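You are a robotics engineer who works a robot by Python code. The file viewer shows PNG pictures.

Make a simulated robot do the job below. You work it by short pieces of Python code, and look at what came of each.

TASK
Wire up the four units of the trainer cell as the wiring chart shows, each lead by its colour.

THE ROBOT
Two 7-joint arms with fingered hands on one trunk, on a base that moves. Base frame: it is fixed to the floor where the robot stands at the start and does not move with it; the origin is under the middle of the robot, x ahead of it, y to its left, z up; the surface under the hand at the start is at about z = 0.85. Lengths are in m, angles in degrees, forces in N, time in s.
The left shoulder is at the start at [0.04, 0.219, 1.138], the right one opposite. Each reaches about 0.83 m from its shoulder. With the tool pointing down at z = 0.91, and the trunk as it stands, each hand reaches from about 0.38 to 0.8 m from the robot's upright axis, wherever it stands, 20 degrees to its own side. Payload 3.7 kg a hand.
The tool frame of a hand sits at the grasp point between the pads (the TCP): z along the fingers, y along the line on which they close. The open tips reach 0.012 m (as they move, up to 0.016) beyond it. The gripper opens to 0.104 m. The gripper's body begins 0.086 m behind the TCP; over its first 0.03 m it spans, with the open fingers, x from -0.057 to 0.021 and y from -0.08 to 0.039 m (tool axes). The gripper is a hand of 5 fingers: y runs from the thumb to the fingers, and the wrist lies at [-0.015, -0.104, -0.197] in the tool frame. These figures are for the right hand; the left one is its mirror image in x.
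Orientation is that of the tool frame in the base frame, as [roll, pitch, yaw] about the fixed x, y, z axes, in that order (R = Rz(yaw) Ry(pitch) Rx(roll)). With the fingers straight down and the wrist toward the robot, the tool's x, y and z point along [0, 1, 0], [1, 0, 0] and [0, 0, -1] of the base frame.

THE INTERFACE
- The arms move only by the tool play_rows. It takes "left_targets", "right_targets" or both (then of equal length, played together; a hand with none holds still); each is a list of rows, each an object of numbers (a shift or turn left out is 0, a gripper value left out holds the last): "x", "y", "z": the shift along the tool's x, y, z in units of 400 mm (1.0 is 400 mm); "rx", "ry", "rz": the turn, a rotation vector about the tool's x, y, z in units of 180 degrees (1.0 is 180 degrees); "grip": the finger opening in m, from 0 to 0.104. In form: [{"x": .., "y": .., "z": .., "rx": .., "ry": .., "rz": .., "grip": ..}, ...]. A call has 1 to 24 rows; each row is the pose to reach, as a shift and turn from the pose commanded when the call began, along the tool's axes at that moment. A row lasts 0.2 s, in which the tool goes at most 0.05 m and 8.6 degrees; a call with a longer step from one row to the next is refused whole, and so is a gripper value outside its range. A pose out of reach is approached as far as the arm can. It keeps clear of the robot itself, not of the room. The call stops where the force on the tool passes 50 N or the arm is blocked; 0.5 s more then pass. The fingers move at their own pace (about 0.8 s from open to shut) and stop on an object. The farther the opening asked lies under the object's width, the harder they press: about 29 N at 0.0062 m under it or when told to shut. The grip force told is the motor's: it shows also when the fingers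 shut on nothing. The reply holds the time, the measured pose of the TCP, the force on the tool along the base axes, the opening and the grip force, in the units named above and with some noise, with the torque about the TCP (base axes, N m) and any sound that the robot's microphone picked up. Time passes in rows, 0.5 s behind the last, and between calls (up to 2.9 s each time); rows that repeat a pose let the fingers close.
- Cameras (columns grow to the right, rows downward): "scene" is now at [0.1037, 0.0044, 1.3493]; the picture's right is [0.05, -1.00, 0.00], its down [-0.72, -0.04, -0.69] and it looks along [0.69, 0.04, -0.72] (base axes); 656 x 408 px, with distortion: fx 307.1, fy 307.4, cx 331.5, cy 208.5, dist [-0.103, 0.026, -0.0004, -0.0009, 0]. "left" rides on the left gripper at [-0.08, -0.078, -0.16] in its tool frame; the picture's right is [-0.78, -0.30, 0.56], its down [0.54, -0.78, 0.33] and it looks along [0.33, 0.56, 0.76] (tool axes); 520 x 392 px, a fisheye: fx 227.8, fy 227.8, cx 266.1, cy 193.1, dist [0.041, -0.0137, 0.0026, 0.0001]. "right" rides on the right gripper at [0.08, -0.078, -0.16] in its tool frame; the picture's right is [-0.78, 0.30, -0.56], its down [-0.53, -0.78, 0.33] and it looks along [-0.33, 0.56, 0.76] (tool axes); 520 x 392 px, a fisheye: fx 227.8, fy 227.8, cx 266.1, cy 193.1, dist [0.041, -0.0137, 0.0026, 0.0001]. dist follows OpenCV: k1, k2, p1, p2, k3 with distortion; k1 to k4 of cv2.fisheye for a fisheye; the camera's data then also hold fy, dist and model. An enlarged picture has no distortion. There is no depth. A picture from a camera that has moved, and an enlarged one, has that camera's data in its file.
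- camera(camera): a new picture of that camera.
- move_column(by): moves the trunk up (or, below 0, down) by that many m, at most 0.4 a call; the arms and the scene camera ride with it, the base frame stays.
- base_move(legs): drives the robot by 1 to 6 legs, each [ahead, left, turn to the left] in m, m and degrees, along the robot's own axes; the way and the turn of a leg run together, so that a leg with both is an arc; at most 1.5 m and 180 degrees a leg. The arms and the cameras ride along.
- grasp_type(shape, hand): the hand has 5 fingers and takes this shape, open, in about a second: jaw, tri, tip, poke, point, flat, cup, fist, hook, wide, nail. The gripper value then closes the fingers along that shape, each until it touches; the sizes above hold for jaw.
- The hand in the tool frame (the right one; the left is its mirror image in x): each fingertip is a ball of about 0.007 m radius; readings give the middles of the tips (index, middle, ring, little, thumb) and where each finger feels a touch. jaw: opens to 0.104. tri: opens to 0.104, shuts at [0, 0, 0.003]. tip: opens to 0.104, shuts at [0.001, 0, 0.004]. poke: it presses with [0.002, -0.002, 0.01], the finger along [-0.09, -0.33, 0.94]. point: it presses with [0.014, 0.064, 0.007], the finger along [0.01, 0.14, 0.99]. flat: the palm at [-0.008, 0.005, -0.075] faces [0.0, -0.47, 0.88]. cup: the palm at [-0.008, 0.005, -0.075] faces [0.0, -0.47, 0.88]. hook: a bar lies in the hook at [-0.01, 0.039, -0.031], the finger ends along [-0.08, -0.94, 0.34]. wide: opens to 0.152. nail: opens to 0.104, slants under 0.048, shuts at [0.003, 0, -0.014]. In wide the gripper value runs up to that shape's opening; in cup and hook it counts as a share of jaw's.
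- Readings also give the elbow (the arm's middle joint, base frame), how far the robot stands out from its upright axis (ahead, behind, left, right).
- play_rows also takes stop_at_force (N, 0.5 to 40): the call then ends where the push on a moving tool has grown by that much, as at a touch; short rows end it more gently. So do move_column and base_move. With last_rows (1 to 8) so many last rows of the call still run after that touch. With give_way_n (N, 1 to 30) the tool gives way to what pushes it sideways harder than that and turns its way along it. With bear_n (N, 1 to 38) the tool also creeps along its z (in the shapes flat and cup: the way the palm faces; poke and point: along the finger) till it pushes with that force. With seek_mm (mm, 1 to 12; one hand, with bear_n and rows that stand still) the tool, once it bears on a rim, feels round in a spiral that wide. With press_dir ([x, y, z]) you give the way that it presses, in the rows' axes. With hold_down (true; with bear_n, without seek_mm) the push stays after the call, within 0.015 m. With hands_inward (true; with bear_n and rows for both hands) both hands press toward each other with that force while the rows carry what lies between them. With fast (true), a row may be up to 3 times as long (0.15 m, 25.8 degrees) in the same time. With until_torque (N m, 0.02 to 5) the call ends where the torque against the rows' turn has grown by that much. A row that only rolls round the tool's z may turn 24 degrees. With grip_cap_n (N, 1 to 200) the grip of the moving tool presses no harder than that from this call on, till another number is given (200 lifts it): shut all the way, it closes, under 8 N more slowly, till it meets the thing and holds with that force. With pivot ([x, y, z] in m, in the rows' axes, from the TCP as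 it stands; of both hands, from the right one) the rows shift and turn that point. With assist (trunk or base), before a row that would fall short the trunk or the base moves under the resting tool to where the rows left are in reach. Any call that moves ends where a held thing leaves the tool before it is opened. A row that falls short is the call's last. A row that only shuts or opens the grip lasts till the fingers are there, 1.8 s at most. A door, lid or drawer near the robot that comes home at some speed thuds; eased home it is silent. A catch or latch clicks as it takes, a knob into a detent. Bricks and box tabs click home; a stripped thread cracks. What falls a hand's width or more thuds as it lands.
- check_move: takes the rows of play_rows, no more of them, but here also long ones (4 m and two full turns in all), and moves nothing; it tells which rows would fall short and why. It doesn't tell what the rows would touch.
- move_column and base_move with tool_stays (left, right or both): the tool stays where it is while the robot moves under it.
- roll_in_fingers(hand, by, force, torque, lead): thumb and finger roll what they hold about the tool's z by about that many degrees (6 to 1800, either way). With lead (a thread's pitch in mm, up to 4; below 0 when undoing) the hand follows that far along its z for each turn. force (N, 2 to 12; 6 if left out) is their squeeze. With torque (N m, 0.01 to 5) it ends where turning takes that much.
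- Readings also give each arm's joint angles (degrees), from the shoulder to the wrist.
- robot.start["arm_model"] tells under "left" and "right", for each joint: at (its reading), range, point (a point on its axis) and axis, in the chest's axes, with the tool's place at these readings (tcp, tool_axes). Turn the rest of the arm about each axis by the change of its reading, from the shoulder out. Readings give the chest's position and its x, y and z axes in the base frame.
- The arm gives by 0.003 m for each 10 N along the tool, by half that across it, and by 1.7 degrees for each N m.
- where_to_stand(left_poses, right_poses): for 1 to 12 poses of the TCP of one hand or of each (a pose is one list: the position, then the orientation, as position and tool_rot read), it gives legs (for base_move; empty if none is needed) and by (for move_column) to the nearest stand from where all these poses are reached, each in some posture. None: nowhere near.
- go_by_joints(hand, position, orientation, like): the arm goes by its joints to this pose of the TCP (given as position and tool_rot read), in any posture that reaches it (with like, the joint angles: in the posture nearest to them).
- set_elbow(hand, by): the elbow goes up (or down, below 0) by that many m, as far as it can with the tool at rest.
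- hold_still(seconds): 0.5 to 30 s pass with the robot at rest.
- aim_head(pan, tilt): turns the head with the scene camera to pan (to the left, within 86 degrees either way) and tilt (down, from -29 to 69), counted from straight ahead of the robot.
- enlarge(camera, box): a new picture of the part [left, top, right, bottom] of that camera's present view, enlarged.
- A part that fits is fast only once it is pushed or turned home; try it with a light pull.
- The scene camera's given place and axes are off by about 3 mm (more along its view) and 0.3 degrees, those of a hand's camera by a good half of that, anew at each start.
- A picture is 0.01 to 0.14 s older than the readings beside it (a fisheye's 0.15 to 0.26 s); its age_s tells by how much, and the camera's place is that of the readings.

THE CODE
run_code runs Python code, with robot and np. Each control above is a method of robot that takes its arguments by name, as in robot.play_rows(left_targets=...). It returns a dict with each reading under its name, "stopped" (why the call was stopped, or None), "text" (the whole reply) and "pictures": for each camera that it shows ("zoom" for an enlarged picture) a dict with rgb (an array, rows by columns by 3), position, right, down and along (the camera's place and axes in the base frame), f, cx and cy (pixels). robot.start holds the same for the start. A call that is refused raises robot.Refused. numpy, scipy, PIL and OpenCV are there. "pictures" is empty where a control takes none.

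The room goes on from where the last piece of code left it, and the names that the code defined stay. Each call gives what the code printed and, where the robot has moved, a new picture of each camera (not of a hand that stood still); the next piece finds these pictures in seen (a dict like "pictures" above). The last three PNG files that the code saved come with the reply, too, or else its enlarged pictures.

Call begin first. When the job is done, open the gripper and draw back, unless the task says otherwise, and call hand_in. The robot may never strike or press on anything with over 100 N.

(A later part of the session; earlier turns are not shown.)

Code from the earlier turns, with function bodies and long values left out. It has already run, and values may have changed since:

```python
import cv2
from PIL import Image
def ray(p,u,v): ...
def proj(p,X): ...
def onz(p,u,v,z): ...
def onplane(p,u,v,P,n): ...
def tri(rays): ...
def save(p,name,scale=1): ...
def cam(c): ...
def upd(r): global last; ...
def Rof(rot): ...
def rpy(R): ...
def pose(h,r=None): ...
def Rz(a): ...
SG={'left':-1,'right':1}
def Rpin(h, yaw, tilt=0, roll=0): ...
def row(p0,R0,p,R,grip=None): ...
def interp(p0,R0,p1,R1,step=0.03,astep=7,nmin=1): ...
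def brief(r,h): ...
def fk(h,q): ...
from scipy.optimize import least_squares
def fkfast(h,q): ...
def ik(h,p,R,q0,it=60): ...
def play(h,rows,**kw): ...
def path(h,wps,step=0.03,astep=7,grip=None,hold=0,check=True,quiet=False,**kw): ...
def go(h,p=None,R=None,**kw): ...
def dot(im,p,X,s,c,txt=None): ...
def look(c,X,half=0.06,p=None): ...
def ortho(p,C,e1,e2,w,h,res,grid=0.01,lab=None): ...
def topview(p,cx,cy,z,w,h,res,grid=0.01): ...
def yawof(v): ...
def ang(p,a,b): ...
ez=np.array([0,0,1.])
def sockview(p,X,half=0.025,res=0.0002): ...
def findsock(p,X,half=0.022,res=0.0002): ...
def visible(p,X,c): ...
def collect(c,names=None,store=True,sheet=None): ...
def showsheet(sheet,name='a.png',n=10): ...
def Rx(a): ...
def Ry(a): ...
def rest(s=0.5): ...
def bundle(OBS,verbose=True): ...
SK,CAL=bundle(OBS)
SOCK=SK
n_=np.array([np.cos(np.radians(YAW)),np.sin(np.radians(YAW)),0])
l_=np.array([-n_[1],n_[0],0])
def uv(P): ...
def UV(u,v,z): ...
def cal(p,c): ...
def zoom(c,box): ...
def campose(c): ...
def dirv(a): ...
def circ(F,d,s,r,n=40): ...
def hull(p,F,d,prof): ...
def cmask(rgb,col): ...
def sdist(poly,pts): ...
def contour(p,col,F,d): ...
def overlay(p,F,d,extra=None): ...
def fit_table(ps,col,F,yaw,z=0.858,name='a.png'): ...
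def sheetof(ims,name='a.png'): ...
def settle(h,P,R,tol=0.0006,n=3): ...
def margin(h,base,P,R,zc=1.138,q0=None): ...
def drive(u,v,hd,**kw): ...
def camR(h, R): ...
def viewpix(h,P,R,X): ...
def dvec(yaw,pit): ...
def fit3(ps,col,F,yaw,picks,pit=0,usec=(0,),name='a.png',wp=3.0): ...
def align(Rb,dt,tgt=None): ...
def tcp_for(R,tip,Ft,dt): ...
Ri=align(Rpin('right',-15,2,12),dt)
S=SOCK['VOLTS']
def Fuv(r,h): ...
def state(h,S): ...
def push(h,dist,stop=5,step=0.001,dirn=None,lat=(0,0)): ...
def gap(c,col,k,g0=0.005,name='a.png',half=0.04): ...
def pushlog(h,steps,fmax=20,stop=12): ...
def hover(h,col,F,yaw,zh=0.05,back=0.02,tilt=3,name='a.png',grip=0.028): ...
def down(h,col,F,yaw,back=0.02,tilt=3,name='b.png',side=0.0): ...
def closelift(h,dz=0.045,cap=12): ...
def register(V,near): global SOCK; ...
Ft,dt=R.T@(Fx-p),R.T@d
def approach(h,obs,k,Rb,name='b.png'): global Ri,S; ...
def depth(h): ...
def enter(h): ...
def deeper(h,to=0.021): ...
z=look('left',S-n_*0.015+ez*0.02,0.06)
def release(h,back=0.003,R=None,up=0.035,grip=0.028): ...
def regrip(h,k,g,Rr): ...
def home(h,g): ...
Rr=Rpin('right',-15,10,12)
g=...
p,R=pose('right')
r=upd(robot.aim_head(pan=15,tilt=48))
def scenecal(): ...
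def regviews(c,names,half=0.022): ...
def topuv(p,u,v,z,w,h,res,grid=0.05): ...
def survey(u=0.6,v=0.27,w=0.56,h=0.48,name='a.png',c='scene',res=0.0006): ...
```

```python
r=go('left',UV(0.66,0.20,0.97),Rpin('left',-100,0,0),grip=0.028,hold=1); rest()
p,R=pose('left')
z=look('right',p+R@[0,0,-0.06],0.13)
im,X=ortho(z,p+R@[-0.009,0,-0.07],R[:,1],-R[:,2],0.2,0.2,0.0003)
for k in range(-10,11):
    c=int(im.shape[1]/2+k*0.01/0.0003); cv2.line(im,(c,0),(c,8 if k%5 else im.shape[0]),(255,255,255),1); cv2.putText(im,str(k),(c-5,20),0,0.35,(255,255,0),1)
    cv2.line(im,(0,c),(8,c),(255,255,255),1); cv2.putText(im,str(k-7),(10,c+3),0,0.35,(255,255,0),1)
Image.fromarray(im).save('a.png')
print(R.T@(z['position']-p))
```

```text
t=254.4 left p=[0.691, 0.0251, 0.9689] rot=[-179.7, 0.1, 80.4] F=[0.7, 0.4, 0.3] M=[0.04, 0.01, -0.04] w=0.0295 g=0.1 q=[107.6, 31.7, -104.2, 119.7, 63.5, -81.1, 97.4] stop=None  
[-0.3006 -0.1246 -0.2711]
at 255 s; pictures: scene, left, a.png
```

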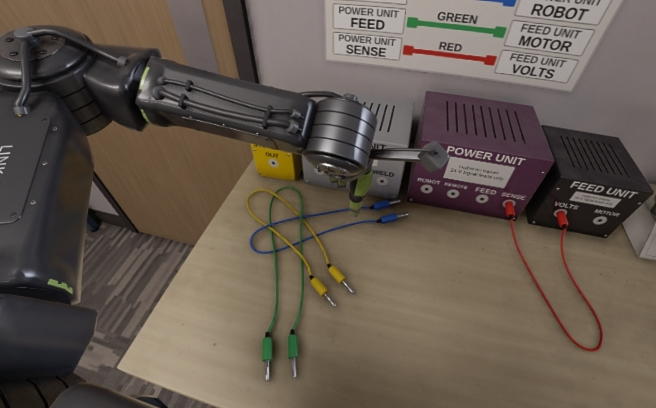

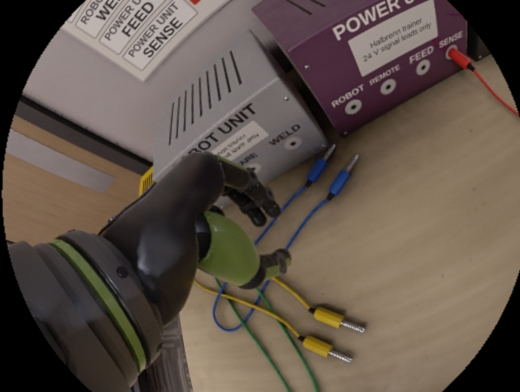

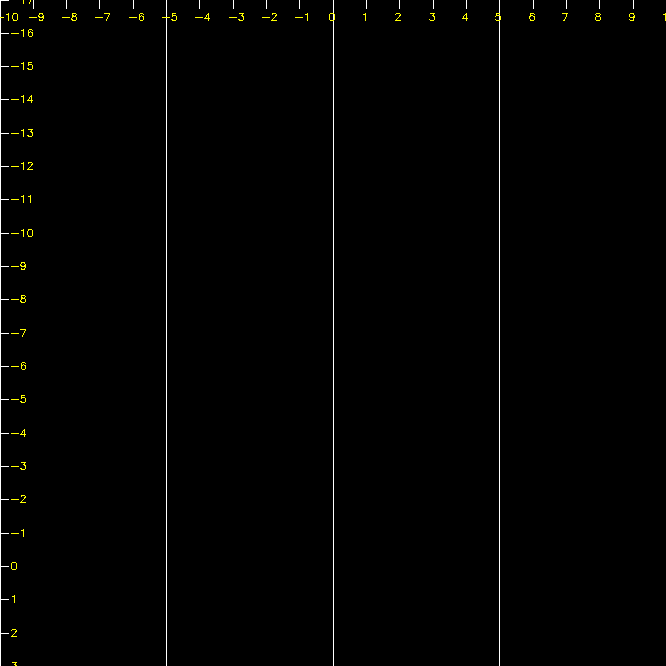

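```python
z=campose('left')
im,X=ortho(z,p+R@[-0.011,0,-0.05],R[:,1],-R[:,2],0.16,0.16,0.0003)
for k in range(-8,9):
    c=int(im.shape[1]/2+k*0.01/0.0003); cv2.line(im,(c,0),(c,8 if k%5 else im.shape[0]),(255,255,255),1); cv2.putText(im,str(k),(c-5,20),0,0.35,(255,255,0),1)
    cv2.line(im,(0,c),(8,c),(255,255,255),1); cv2.putText(im,str(k-5),(10,c+3),0,0.35,(255,255,0),1)
Image.fromarray(im).save('a.png')
z=look('left',UV(0.755,0.15,0.858),0.06)
FB2,yB2=fit_table([z],'blue',UV(0.743,0.128,0.858),-75,name='b.png')
FB1,yB1=fit_table([z],'blue',UV(0.778,0.15,0.858),-75,name='c.png')
print(uv(FB2),uv(FB1),uv(FB1-0.044*dirv(yB1)))
```

```text
fit blue [ 0.7503 -0.0673  0.858 ] yaw -73.2 inliers 0.89
fit blue [ 0.7886 -0.0557  0.858 ] yaw -73.1 inliers 0.88
[0.7421 0.1292 0.858 ] [0.7761 0.1503 0.858 ] [0.7529 0.1877 0.858 ]
at 255 s; pictures: a.png, b.png, c.png
```

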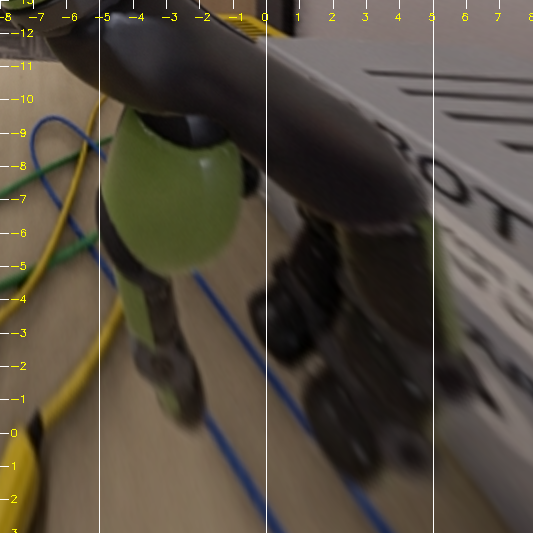

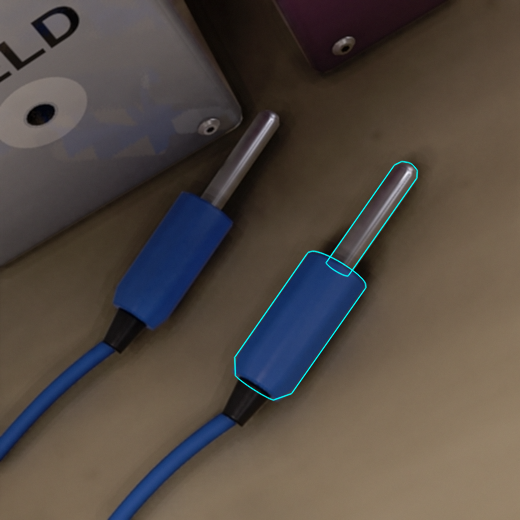

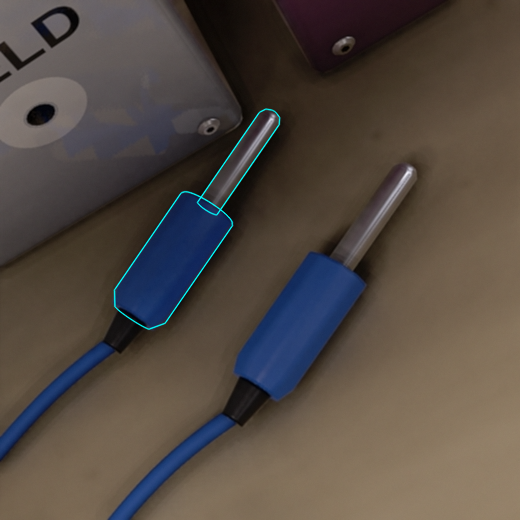

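```python
G=FB2-dirv(yB2)*0.02; 
r=go('left',G+ez*0.05-n_*0.02,Rpin('left',yB2,3),grip=0.025,hold=1)
r=go('left',G+ez*0.035-n_*0.002,None,step=0.005,stop_at_force=3)
F,yw=down('left','blue',FB2,yB2,side=-0.0015)
```

```text
t=256.9 left p=[0.727, -0.0452, 0.9057] rot=[179.9, 2.8, 106.7] F=[0.1, 0.0, -0.2] M=[0.02, -0.01, -0.01] w=0.0249 g=0.1 q=[97.4, 11.8, -106.2, 96.2, 61.4, -89.8, 120.2] stop=None  
t=258.4 left p=[0.7413, -0.0462, 0.8938] rot=[179.9, 2.8, 106.7] F=[-0.4, -1.0, -0.7] M=[0.0, 0.01, 0.04] w=0.0249 g=0.0 q=[95.9, 11.6, -106.8, 93.0, 60.0, -87.7, 118.3] stop=None  
fit blue [ 0.7509 -0.0662  0.858 ] yaw -72.4 inliers 0.68
t=261.3 left p=[0.7441, -0.0476, 0.8683] rot=[180.0, 3.1, 106.7] F=[0.7, -0.2, 0.8] M=[0.01, -0.03, -0.01] w=0.0248 g=0.1 q=[92.4, 10.9, -108.6, 90.9, 56.7, -85.2, 119.6] stop=stopped in row 5 (left hand): the force on the tool changed by as much as was asked; the commanded pose now lies on the row's line, as far along as the tool got ["stopped in row 5 (left hand): the force on the tool changed by as much as was asked; the commanded pose now lies on the row's line, as far along as the tool got"] ['left_touch: [-, [0.0091, 0.0373, 0.0011], -, -, -]']
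t=262.8 left p=[0.7442, -0.0466, 0.866] rot=[179.7, 3.1, 106.8] F=[-0.72, 0.34, 2.94] M=[0.08, -0.13, 0.03] w=0.0247 g=0.1 q=[92.2, 10.8, -108.8, 90.8, 56.4, -85.3, 119.8] stop=None  ['left_touch: [-, [0.0078, 0.0365, 0.0005], -, -, -]']
fit blue [ 0.7491 -0.067   0.858 ] yaw -72.7 inliers 0.62
front in tool mm [-20.5  -1.2   9.1] dyaw 0.5
at 263 s; pictures: scene, left, b.png
```

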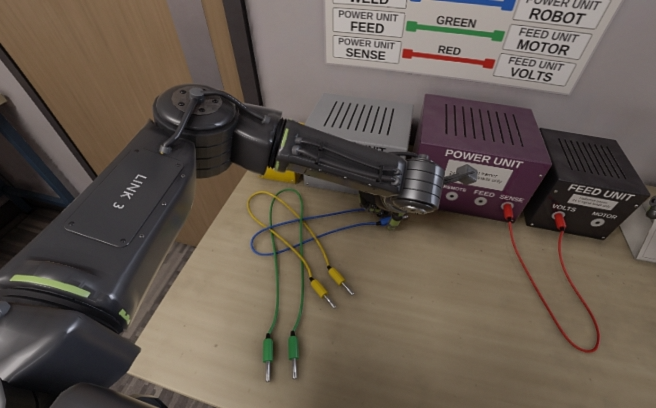

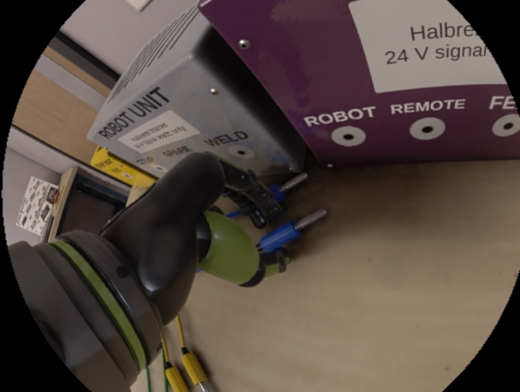

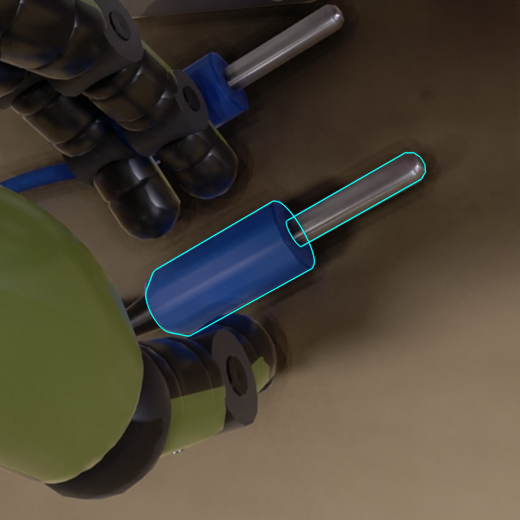

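```python
p,R=pose('left')
r=go('left',p+R@[0,-0.008,-0.001],None,step=0.003,hold=1,check=False)
r=play('left',[{}]*7,bear_n=4); brief(r,'left')
z=look('left',F-dirv(yw)*0.008,0.05); F2,yaw2=fit_table([z],'blue',F,yw,name='a.png')
p,R=pose('left'); print('front in tool mm',(R.T@(F2-p)*1000).round(1),yaw2)
```

```text
t=263.9 left p=[0.7357, -0.0503, 0.8656] rot=[-179.8, 3.1, 106.6] F=[0.7, 0.3, -0.1] M=[0.0, 0.04, 0.03] w=0.0254 g=0.0 q=[92.0, 10.6, -108.5, 92.0, 56.5, -86.1, 120.8] stop=None  
t=265.6 left p=[0.7376, -0.0492, 0.8617] rot=[179.8, 3.0, 106.8] F=[0.43, 0.63, 3.14] M=[0.07, -0.02, -0.05] w=0.0249 g=0.1 q=[91.6, 10.4, -108.7, 91.6, 55.9, -86.0, 120.9] stop=None  ['left_touch: [-, [0.0123, 0.0167, 0.0109], -, -, [-0.0043, -0.0242, 0.012]]']
fit blue [ 0.7473 -0.0679  0.858 ] yaw -73.4 inliers 0.64
front in tool mm [-20.5   3.9   4.8] -73.42144408084032
at 266 s; pictures: scene, left, a.png
```

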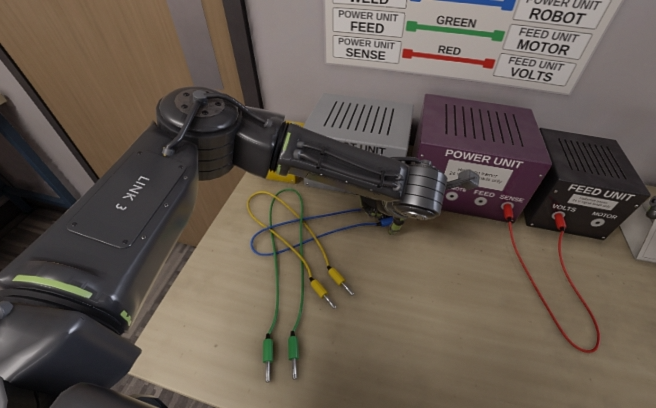

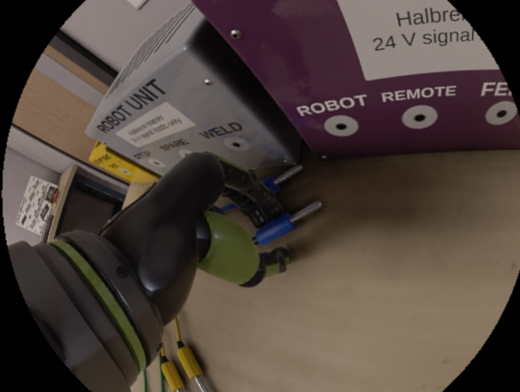

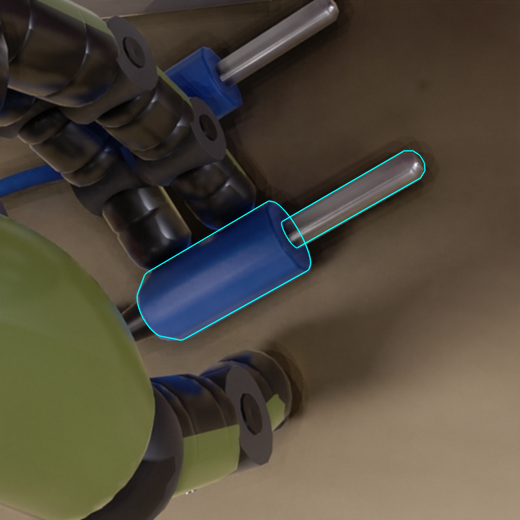

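```python
def setdown(h,up=0.05,grip=0.026):
    p,R=pose(h); p=p.copy(); p[2]=0.862
    r=go(h,p,None,step=0.005,stop_at_force=2.5,check=False,quiet=True)
    r=play(h,[{'grip':grip}]*3); brief(r,h)
    p,R=pose(h)
    r=go(h,p+ez*up,None,step=0.012,check=False,quiet=True)
r=closelift('left',dz=0.012)
if r['left_width']>0.008:
    r=path('left',[(UV(0.68,0.13,0.875),Rpin('left',-92,3)),(UV(0.622,0.128,0.872),Rpin('left',-115,3))],step=0.012,astep=5)
    if r is not None and not r['stopped']:
        setdown('left')
r=go('left',UV(0.70,0.12,0.97),Rpin('left',-50,10,-5))
r=upd(robot.grasp_type(shape='poke',hand='left')); print(r['left_fingertips'],r['left_width'])
survey(0.65,0.25,0.5,0.34)
```

```text
t=267.4 left p=[0.7373, -0.0496, 0.8614] rot=[-180.0, 3.2, 106.5] F=[0.94, -0.31, 3.03] M=[-0.01, -0.01, 0.01] w=0.0126 g=11.6 q=[91.6, 10.5, -108.6, 91.7, 56.0, -85.9, 120.9] stop=None  ['left_touch: [[-0.0092, 0.0078, 0.0052], [0.0098, 0.0089, 0.0038], -, -, [0.0, -0.0089, 0.0031]]']
[[-0.0084, 0.0114, 0.0038], [0.0088, 0.0118, 0.003], [0.0244, -0.0071, -0.063], [0.0364, -0.0067, -0.0684], [-0.0001, -0.014, 0.0022]]
t=268.9 left p=[0.7364, -0.0492, 0.8729] rot=[180.0, 3.1, 106.7] F=[-0.06, 0.42, 0.23] M=[0.0, 0.0, -0.01] w=0.0121 g=12.4 q=[92.6, 10.8, -107.6, 92.2, 57.0, -86.8, 120.2] stop=None  ['left_touch: [[-0.0081, 0.007, 0.005], [0.0088, 0.0074, 0.0029], -, -, [-0.0002, -0.0089, 0.0027]]']
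t=271.1 left p=[0.6342, -0.0387, 0.8725] rot=[179.9, 3.2, 65.1] F=[0.1, 0.5, -0.7] M=[-0.04, -0.02, -0.04] w=0.0121 g=12.2 q=[95.8, 21.9, -112.6, 120.0, 44.5, -70.5, 103.5] stop=None  ['left_touch: [[-0.0074, 0.0069, 0.0043], [0.0088, 0.0081, 0.0026], -, -, [0.0001, -0.0093, 0.0031]]']
t=273.8 left p=[0.6343, -0.0385, 0.8612] rot=[180.0, 3.1, 65.2] F=[0.1, -0.09, 0.05] M=[-0.01, -0.01, 0.0] w=0.0264 g=0.1 q=[94.4, 21.8, -113.2, 119.6, 42.9, -70.3, 104.0] stop=None  
t=277.7 left p=[0.7063, -0.0683, 0.9725] rot=[-175.2, 9.9, 130.6] F=[0.2, 0.3, -0.2] M=[-0.02, 0.04, -0.02] w=0.0264 g=0.1 q=[101.3, 6.9, -98.7, 91.5, 73.1, -100.9, 140.8] stop=None  
[[-0.0024, 0.0032, 0.003], [0.0094, -0.0042, -0.0426], [0.0255, -0.0064, -0.0511], [0.037, -0.0081, -0.058], [-0.0124, -0.0003, -0.0387]] 0.0001
at 279 s; pictures: scene, left, a.png
```

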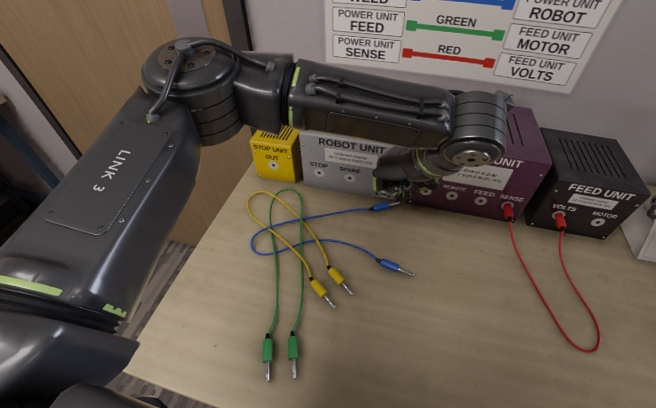

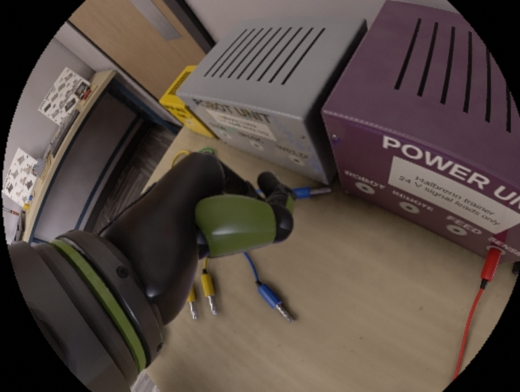

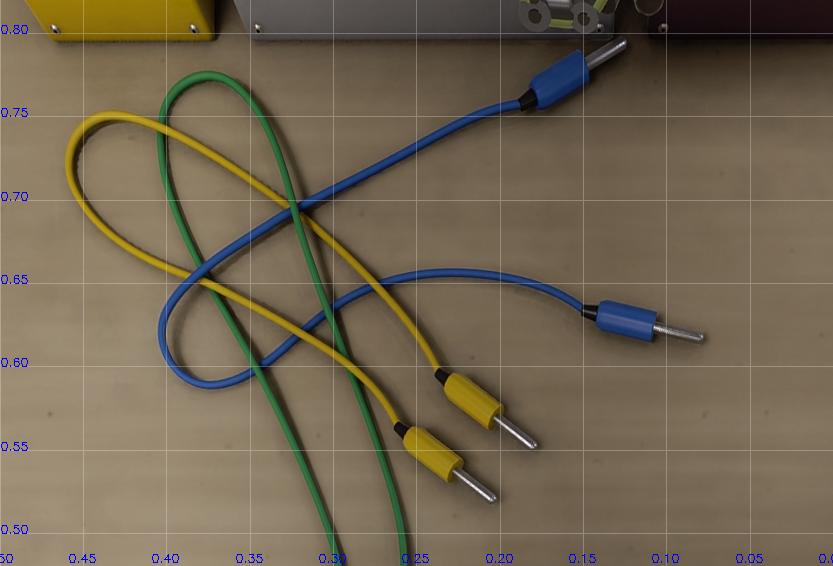

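```python
Rp=Rpin('left',-17,25,-10); tipc=np.array([-0.0024,0.0032,0.003])
def tp(u,v,z): return UV(u,v,z)-Rp@tipc
r=go('left',tp(0.745,0.187,0.93),Rp,hold=1); rest()
z=look('left',UV(0.765,0.17,0.858),0.05)
FB1,yB1=fit_table([z],'blue',FB1,yB1,name='a.png'); print(uv(FB1),uv(FB1-0.044*dirv(yB1)))
r=go('left',tp(0.773,0.187,0.885),Rp,step=0.006,stop_at_force=3); rest()
p,R=pose('left'); print(uv(p+R@tipc))
z=look('scene',UV(0.765,0.17,0.87),0.06); save(z,'b.png')
```

```text
t=281.2 left p=[0.765, -0.0138, 0.9312] rot=[-168.7, 24.5, 168.1] F=[0.2, 0.8, -0.3] M=[0.03, 0.0, 0.0] w=0.0001 g=0.1 q=[90.8, 13.1, -95.7, 89.6, 63.0, -106.1, 172.7] stop=None  
fit blue [ 0.7891 -0.0545  0.858 ] yaw -73.8 inliers 0.99
[0.7764 0.1516 0.858 ] [0.7536 0.1892 0.858 ]
t=284.2 left p=[0.7935, -0.0234, 0.8869] rot=[-169.1, 24.5, 167.4] F=[-0.1, 0.7, -1.6] M=[0.03, 0.04, -0.02] w=0.0001 g=0.0 q=[86.5, 10.6, -98.1, 80.9, 58.4, -100.2, 168.8] stop=None  
[0.7761 0.1857 0.8846]
at 285 s; pictures: scene, left, a.png, b.png
```

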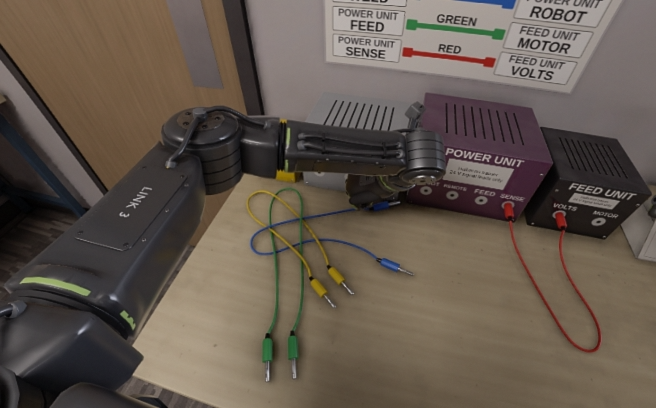

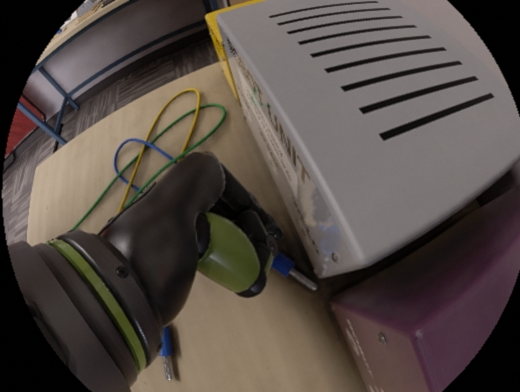

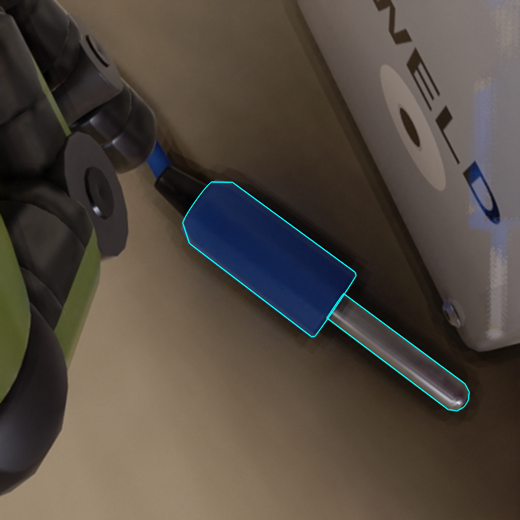

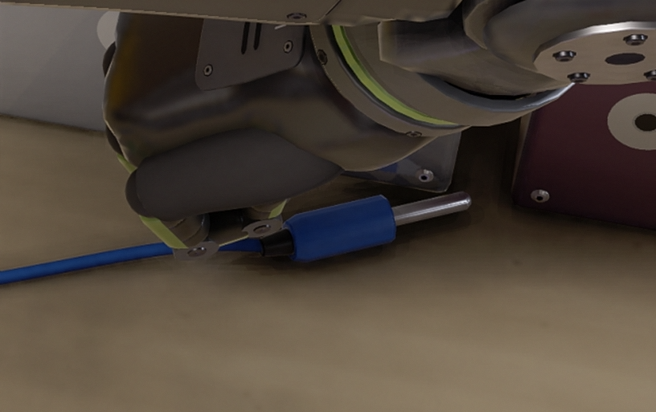

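```python
r=go('left',tp(0.773,0.186,0.8595),Rp,step=0.004,stop_at_force=2.5,check=False); rest()
p,R=pose('left'); print(uv(p+R@tipc))
if uv(p+R@tipc)[2]<0.863:
    r=go('left',tp(0.715,0.176,0.8595),Rp,step=0.005,stop_at_force=4,check=False)
    p,R=pose('left')
    r=go('left',p+n_*0.005+ez*0.06,Rp,step=0.01,check=False)
    r=go('left',UV(0.68,0.13,0.97),Rpin('left',-65,3))
    r=upd(robot.grasp_type(shape='tri',hand='left')); r=play('left',[{'grip':0.027}]*2)
```

```text
t=286.5 left p=[0.7903, -0.0199, 0.8624] rot=[-169.1, 24.5, 167.4] F=[-0.1, 0.5, -0.1] M=[0.01, 0.03, 0.03] w=0.0001 g=0.1 q=[83.9, 10.5, -99.0, 80.6, 56.3, -98.8, 170.0] stop=None  
[0.7718 0.1879 0.8601]
t=289.8 left p=[0.7317, -0.0177, 0.8639] rot=[-168.8, 24.7, 167.7] F=[0.2, 0.5, -0.3] M=[0.0, 0.01, 0.01] w=0.0001 g=0.0 q=[72.5, 12.1, -86.2, 93.1, 45.2, -113.5, 172.9] stop=None  
t=291.8 left p=[0.7383, -0.0194, 0.9226] rot=[-168.8, 24.7, 167.7] F=[-0.8, 0.2, 0.9] M=[0.01, 0.02, 0.0] w=0.0001 g=0.1 q=[81.6, 12.2, -86.2, 93.7, 54.2, -115.3, 172.9] stop=None  
t=293.8 left p=[0.6899, -0.0505, 0.9702] rot=[-179.9, 3.0, 114.9] F=[-0.3, 0.3, 0.5] M=[-0.03, -0.02, 0.02] w=0.0001 g=0.0 q=[100.1, 9.1, -97.5, 98.5, 68.3, -103.6, 127.7] stop=None
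at 297 s; pictures: scene, left
```

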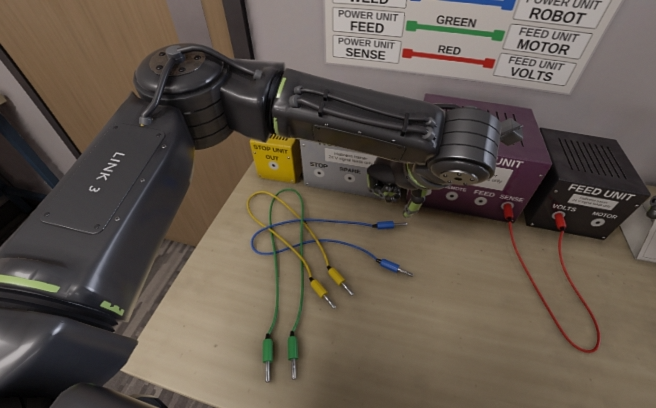

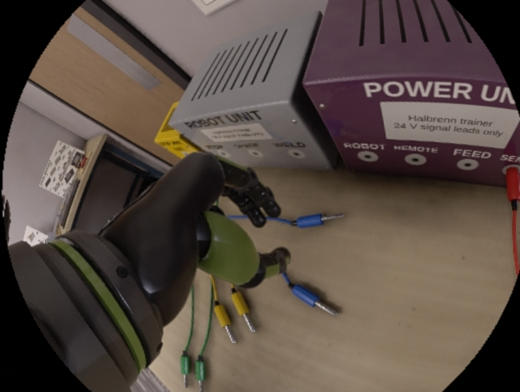

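```python
survey(0.62,0.25,0.54,0.46)
p=campose('left'); q=onz(p,326,219,0.858); print(uv(q))
z=look('left',q,0.055); FB1,yB1=fit_table([z],'blue',q,-80,name='b.png'); print(uv(FB1))
```

```text
[0.7267 0.1251 0.858 ]
fit blue [ 0.7348 -0.0619  0.858 ] yaw -86.1 inliers 0.72
[0.7258 0.1304 0.858 ]
at 297 s; pictures: a.png, b.png
```

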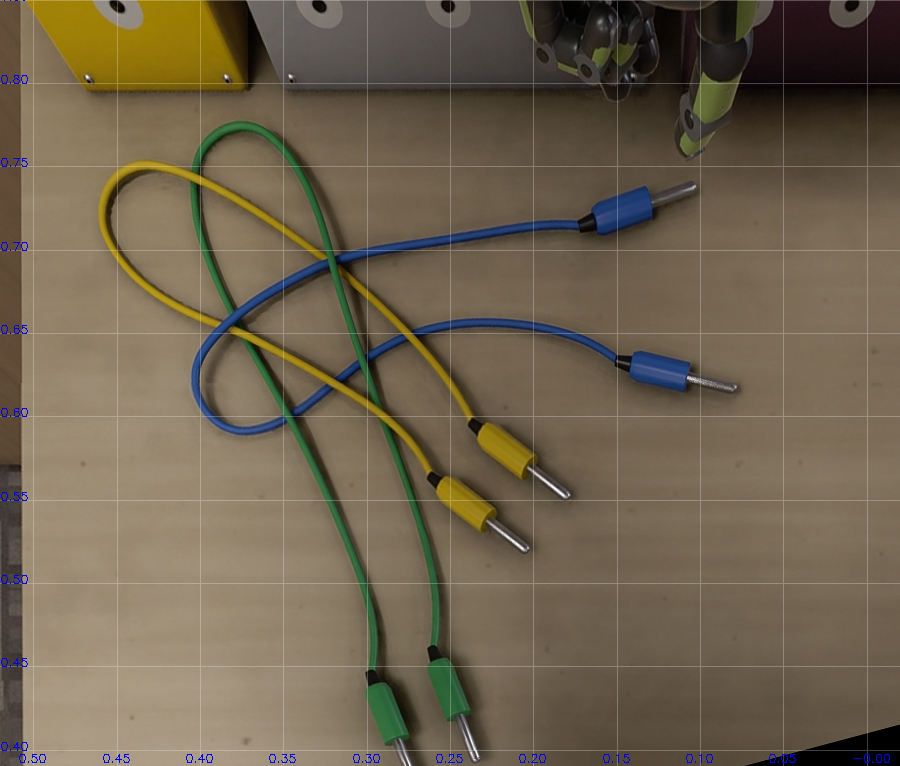

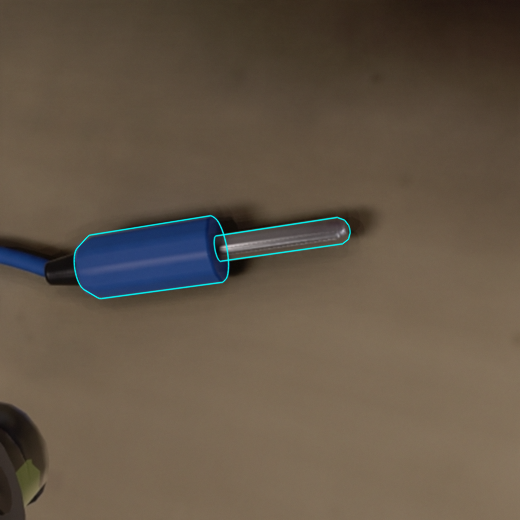

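```python
F,yw=hover('left','blue',FB1,yB1,zh=0.04)
F,yw=down('left','blue',F,yw)
p,R=pose('left'); e=R.T@(F-p)
if p[2]<0.8635 and abs(e[1])<0.005:
    r=closelift('left',dz=0.012)
    if r['left_width']>0.008:
        r=path('left',[(UV(0.675,0.146,0.872),Rpin('left',-110,3))],step=0.010,astep=5)
        if r is not None and not r['stopped']:
            setdown('left')
```

```text
fit blue [ 0.7341 -0.0614  0.858 ] yaw -84.5 inliers 0.57
fit blue [ 0.7333 -0.06    0.858 ] yaw -85.3 inliers 0.54
t=303.3 left p=[0.7318, -0.0405, 0.863] rot=[179.6, 3.1, 95.8] F=[0.08, 0.42, 2.84] M=[-0.01, 0.07, 0.02] w=0.0266 g=0.0 q=[90.8, 15.8, -107.6, 98.0, 50.8, -81.8, 113.1] stop=None  ['left_touch: [-, [0.0119, 0.019, 0.0127], -, -, [-0.0044, -0.0242, 0.0123]]']
fit blue [ 0.7347 -0.0608  0.858 ] yaw -86.2 inliers 0.87
front in tool mm [-20.2   0.8   6.1] dyaw -1.7
t=305.1 left p=[0.7318, -0.0396, 0.8625] rot=[179.6, 3.0, 95.9] F=[-0.13, 0.33, 2.37] M=[0.0, -0.01, 0.01] w=0.01 g=12.5 q=[90.8, 15.9, -107.6, 98.2, 50.9, -81.9, 113.1] stop=None  ['left_touch: [[-0.0093, 0.0065, 0.0052], [0.0102, 0.0099, 0.0048], -, -, [0.0002, -0.0089, 0.0037]]']
[[-0.0088, 0.0112, 0.0041], [0.0087, 0.0128, 0.0037], [0.0253, -0.0076, -0.0619], [0.0368, -0.0083, -0.0679], [0.0, -0.0135, 0.003]]
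t=306.8 left p=[0.7313, -0.039, 0.8739] rot=[179.6, 3.0, 95.9] F=[0.12, 0.23, -0.29] M=[0.04, 0.0, 0.0] w=0.0102 g=12.2 q=[91.8, 16.4, -106.6, 99.0, 51.9, -82.7, 112.4] stop=None  ['left_touch: [[-0.0081, 0.0071, 0.0044], [0.0089, 0.0078, 0.0047], -, -, [-0.0006, -0.0083, 0.0035]]']
t=308.6 left p=[0.6906, -0.0347, 0.8709] rot=[-179.5, 3.2, 69.8] F=[-0.3, 0.3, 0.6] M=[0.0, -0.02, 0.01] w=0.0106 g=11.9 q=[94.5, 24.4, -110.3, 111.2, 48.0, -67.4, 96.7] stop=None  ['left_touch: [[-0.0077, 0.0076, 0.0046], [0.0088, 0.0088, 0.0037], -, -, [-0.0002, -0.0074, 0.0025]]']
t=311.1 left p=[0.6901, -0.0343, 0.8627] rot=[-179.8, 3.0, 69.9] F=[0.01, 0.18, 0.07] M=[-0.01, 0.0, 0.0] w=0.0253 g=0.0 q=[93.4, 24.1, -110.7, 111.1, 46.2, -67.7, 97.7] stop=None
at 313 s; pictures: scene, left, a.png, b.png
```

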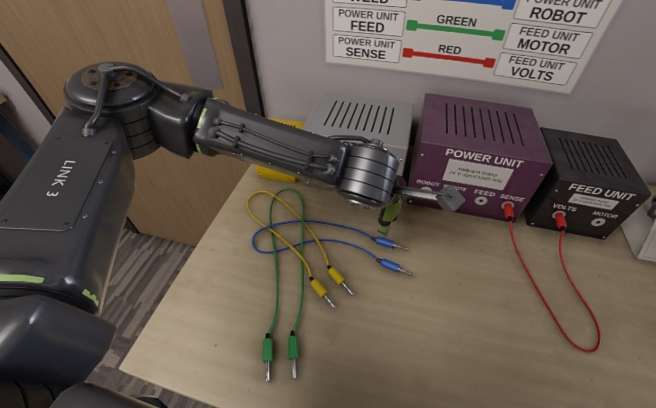

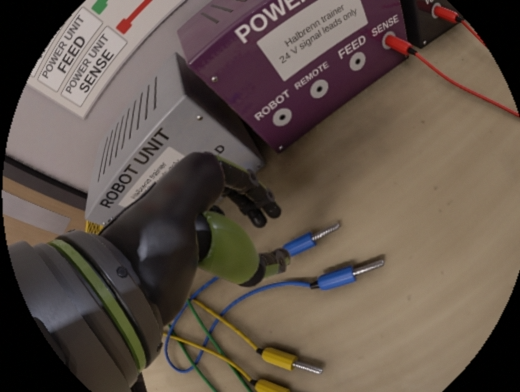

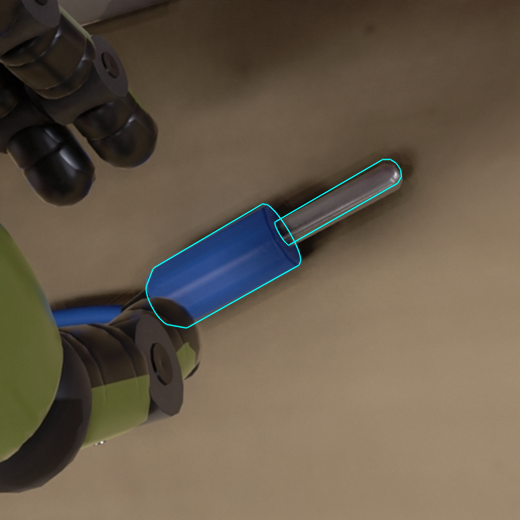

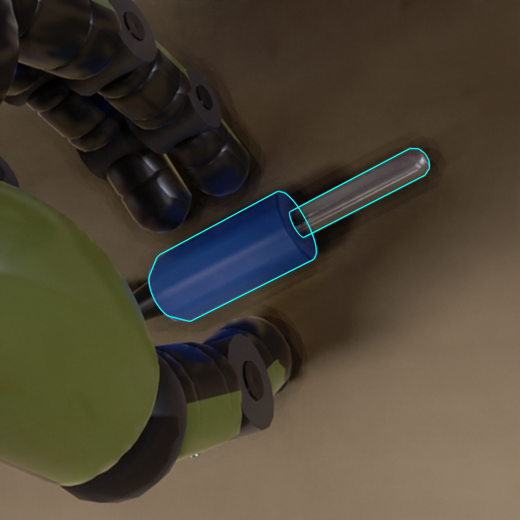

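```python
r=go('left',UV(0.67,0.2,0.99),Rpin('left',-135,3))
r=drive(0.04,0.13,-15)
r=upd(robot.aim_head(pan=12,tilt=42)); rest()
q=UV(0.533,0.226,0.858)
r=go('left',q-dirv(-142)*0.02+ez*0.08,Rpin('left',-142,3),grip=0.025); rest()
z=look('left',q,0.07)
F,yw=fit_table([z],'yellow',q,-142,name='a.png'); print(uv(F))
```

```text
t=314.3 left p=[0.6956, 0.0201, 0.991] rot=[179.8, 3.0, 45.0] F=[0.0, 0.2, -0.1] M=[0.02, -0.03, 0.02] w=0.0253 g=0.0 q=[107.5, 43.0, -103.7, 116.7, 73.8, -54.9, 52.7] stop=None  
base [0.0428 0.1316] -14.7 None chest z 1.1507
t=319.0 left p=[0.5883, 0.0945, 0.9382] rot=[179.9, 3.2, 38.1] F=[1.2, 0.4, -0.4] M=[-0.01, 0.01, 0.02] w=0.0249 g=0.0 q=[99.9, 46.3, -105.7, 107.6, 77.9, -45.2, 31.9] stop=None  
fit yellow [0.5762 0.0813 0.858 ] yaw -142.9 inliers 0.73
[0.5355 0.2276 0.858 ]
at 319 s; pictures: scene, right, left, a.png
```

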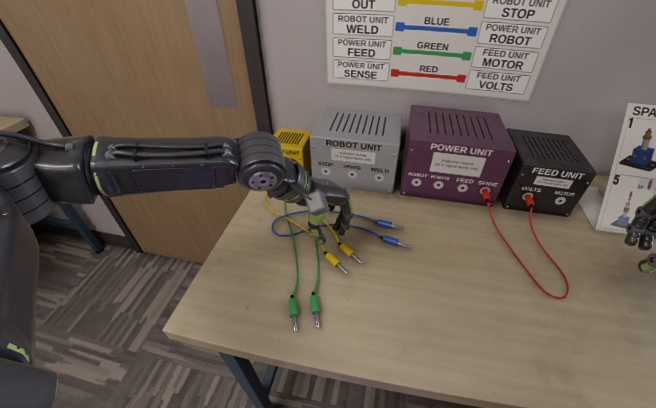

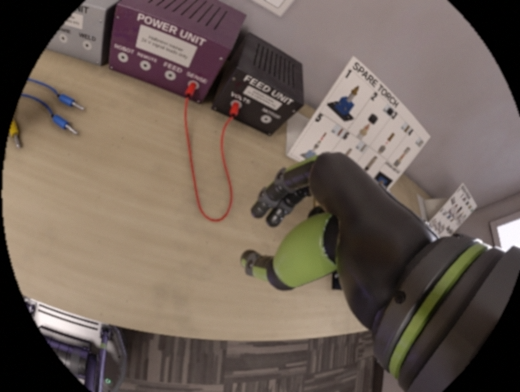

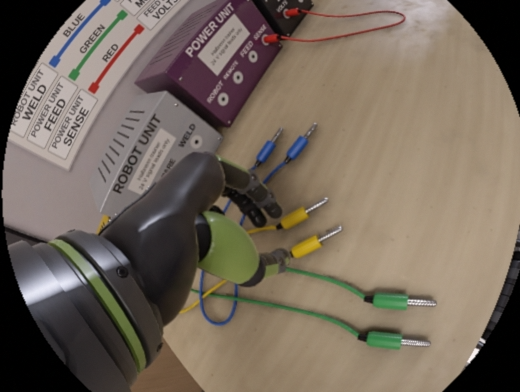

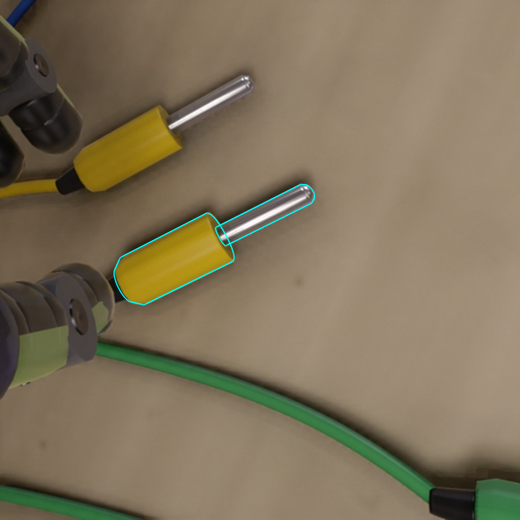

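```python
def down2(h,col,F,yaw,back=0.02,tilt=3,name='b.png',s1=-0.002,s2=-0.007):
    Rg=Rpin(h,yaw,tilt); y=Rg[:,1].copy()
    G=np.array([F[0],F[1],0.863])-dirv(yaw)*back
    r=go(h,G+y*s1+ez*0.02,Rg,step=0.015,hold=1,quiet=True); rest()
    z=look(h,G+dirv(yaw)*0.012,0.05); F,yaw2=fit_table([z],col,F,yaw,name=None)
    G=np.array([F[0],F[1],0.863])-dirv(yaw)*back
    r=go(h,G+y*s1+ez*0.006,Rg,step=0.005,stop_at_force=3,quiet=True)
    r=go(h,G+y*s2+ez*0.002,Rg,step=0.003,stop_at_force=3,quiet=True,check=False)
    r=play(h,[{}]*6,bear_n=4); brief(r,h)
    z=look(h,G+dirv(yaw)*0.012,0.05); F2,yaw2=fit_table([z],col,F,yaw,name=name)
    p,R=pose(h); print('front in tool mm',(R.T@(F2-p)*1000).round(1),'dyaw',round(yaw2-yaw,1))
    return F2,yaw2
F,yw=down2('left','yellow',F,yw)
```

```text
fit yellow [0.5756 0.0818 0.858 ] yaw -142.3 inliers 0.76
t=324.9 left p=[0.5881, 0.0997, 0.8619] rot=[179.9, 3.0, 37.4] F=[-0.1, 0.56, 3.32] M=[0.0, -0.04, 0.01] w=0.0259 g=0.0 q=[92.7, 45.4, -110.1, 105.6, 68.0, -37.7, 35.4] stop=None  ['left_touch: [-, [0.0132, 0.0177, 0.0113], -, -, -]']
fit yellow [0.5728 0.0816 0.858 ] yaw -142.2 inliers 0.7
front in tool mm [-22.9   5.1   5.1] dyaw 0.7
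at 325 s; pictures: scene, left, b.png
```

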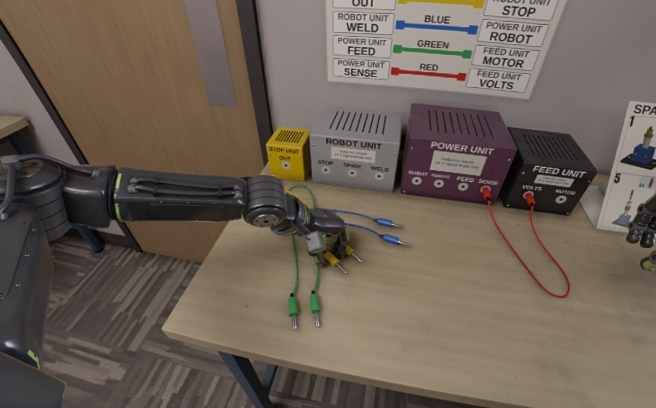

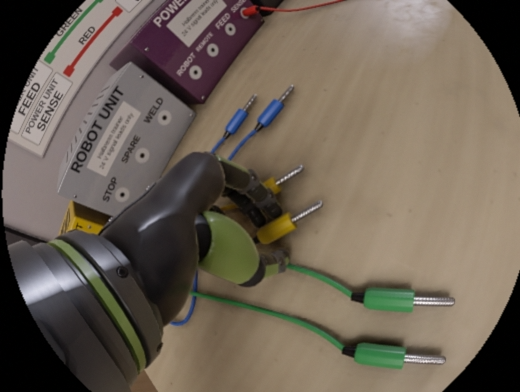

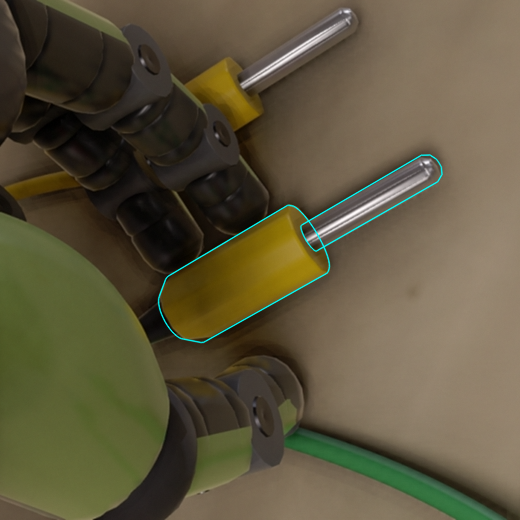

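```python
def nudge(h,dx,dy=0):
    p,R=pose(h); d=R@np.array([SG[h]*dx,dy,0]); d[2]=0
    r=play(h,[row(p,R,p+d*0.5+ez*0.002,R),row(p,R,p+d+ez*0.002,R),row(p,R,p+d+ez*0.002,R)])
    r=play(h,[{}]*5,bear_n=4); return r
r=nudge('left',0.0035,0.001); p,R=pose('left'); print((R.T@(F-p)*1000).round(1))
r=closelift('left',dz=0.03)
if r['left_width']>0.008:
    r=path('left',[(UV(0.505,0.29,0.895),Rpin('left',-165,3)),(UV(0.485,0.348,0.88),Rpin('left',-186,3))],step=0.012,astep=5)
    rest()
```

```text
[-19.4   3.9   4.8]
t=329.0 left p=[0.5858, 0.097, 0.8617] rot=[179.8, 3.1, 37.5] F=[-0.7, 0.31, 2.12] M=[0.07, 0.01, 0.01] w=0.0102 g=12.0 q=[92.3, 45.1, -109.8, 105.8, 67.3, -38.0, 36.3] stop=None  ['left_touch: [[-0.0091, 0.0077, 0.0039], [0.0097, 0.0088, 0.0034], -, -, [-0.0011, -0.0086, 0.0036]]']
[[-0.0091, 0.0119, 0.0039], [0.0092, 0.013, 0.0044], [0.0249, -0.0069, -0.0632], [0.0363, -0.0068, -0.0681], [-0.0006, -0.0133, 0.0033]]
t=331.0 left p=[0.5866, 0.0966, 0.8918] rot=[179.8, 3.1, 37.5] F=[-0.13, -0.08, -0.37] M=[0.03, 0.02, 0.0] w=0.0102 g=12.1 q=[95.4, 46.0, -108.2, 107.0, 71.7, -40.8, 34.0] stop=None  ['left_touch: [[-0.0074, 0.0065, 0.004], [0.0086, 0.0077, 0.0037], -, -, [0.0012, -0.0081, 0.0027]]']
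t=333.7 left p=[0.5568, 0.21, 0.8792] rot=[179.8, 3.1, -6.1] F=[-0.5, -1.3, -0.6] M=[-0.01, 0.04, -0.02] w=0.0102 g=12.1 q=[85.9, 60.6, -98.5, 98.5, 118.5, -55.3, -54.8] stop=None  ['left_touch: [[-0.0075, 0.0072, 0.0037], [0.0095, 0.008, 0.0044], -, -, [0.0001, -0.0084, 0.0029]]']
at 334 s; pictures: scene, left
```

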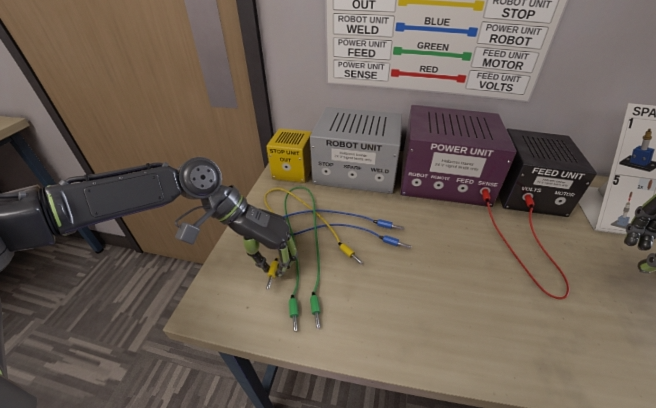

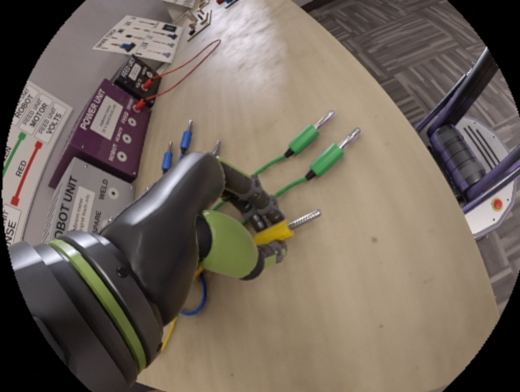

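```python
setdown('left',up=0.07)
q=UV(0.419,0.244,0.858)
r=go('left',q-dirv(-173)*0.02+ez*0.08,Rpin('left',-173,3),grip=0.025); rest()
z=look('left',q,0.07)
F,yw=fit_table([z],'green',q,-173,name='b.png'); print(uv(F))
survey(0.6,0.27,0.54,0.46)
```

```text
t=337.5 left p=[0.5588, 0.2101, 0.8628] rot=[179.8, 3.1, -6.0] F=[0.08, 0.04, -0.1] M=[-0.01, 0.01, -0.02] w=0.0252 g=0.0 q=[83.7, 59.8, -98.6, 97.3, 118.0, -53.8, -56.0] stop=None  
t=340.9 left p=[0.4866, 0.1306, 0.9404] rot=[-179.7, 2.7, 6.4] F=[0.1, 0.1, 0.2] M=[-0.03, 0.02, -0.02] w=0.0238 g=0.0 q=[93.9, 57.5, -99.3, 120.6, 96.0, -47.4, -7.7] stop=None  
fit green [0.4677 0.128  0.858 ] yaw -173.8 inliers 0.51
[0.4186 0.2446 0.858 ]
at 341 s; pictures: scene, left, b.png, a.png
```

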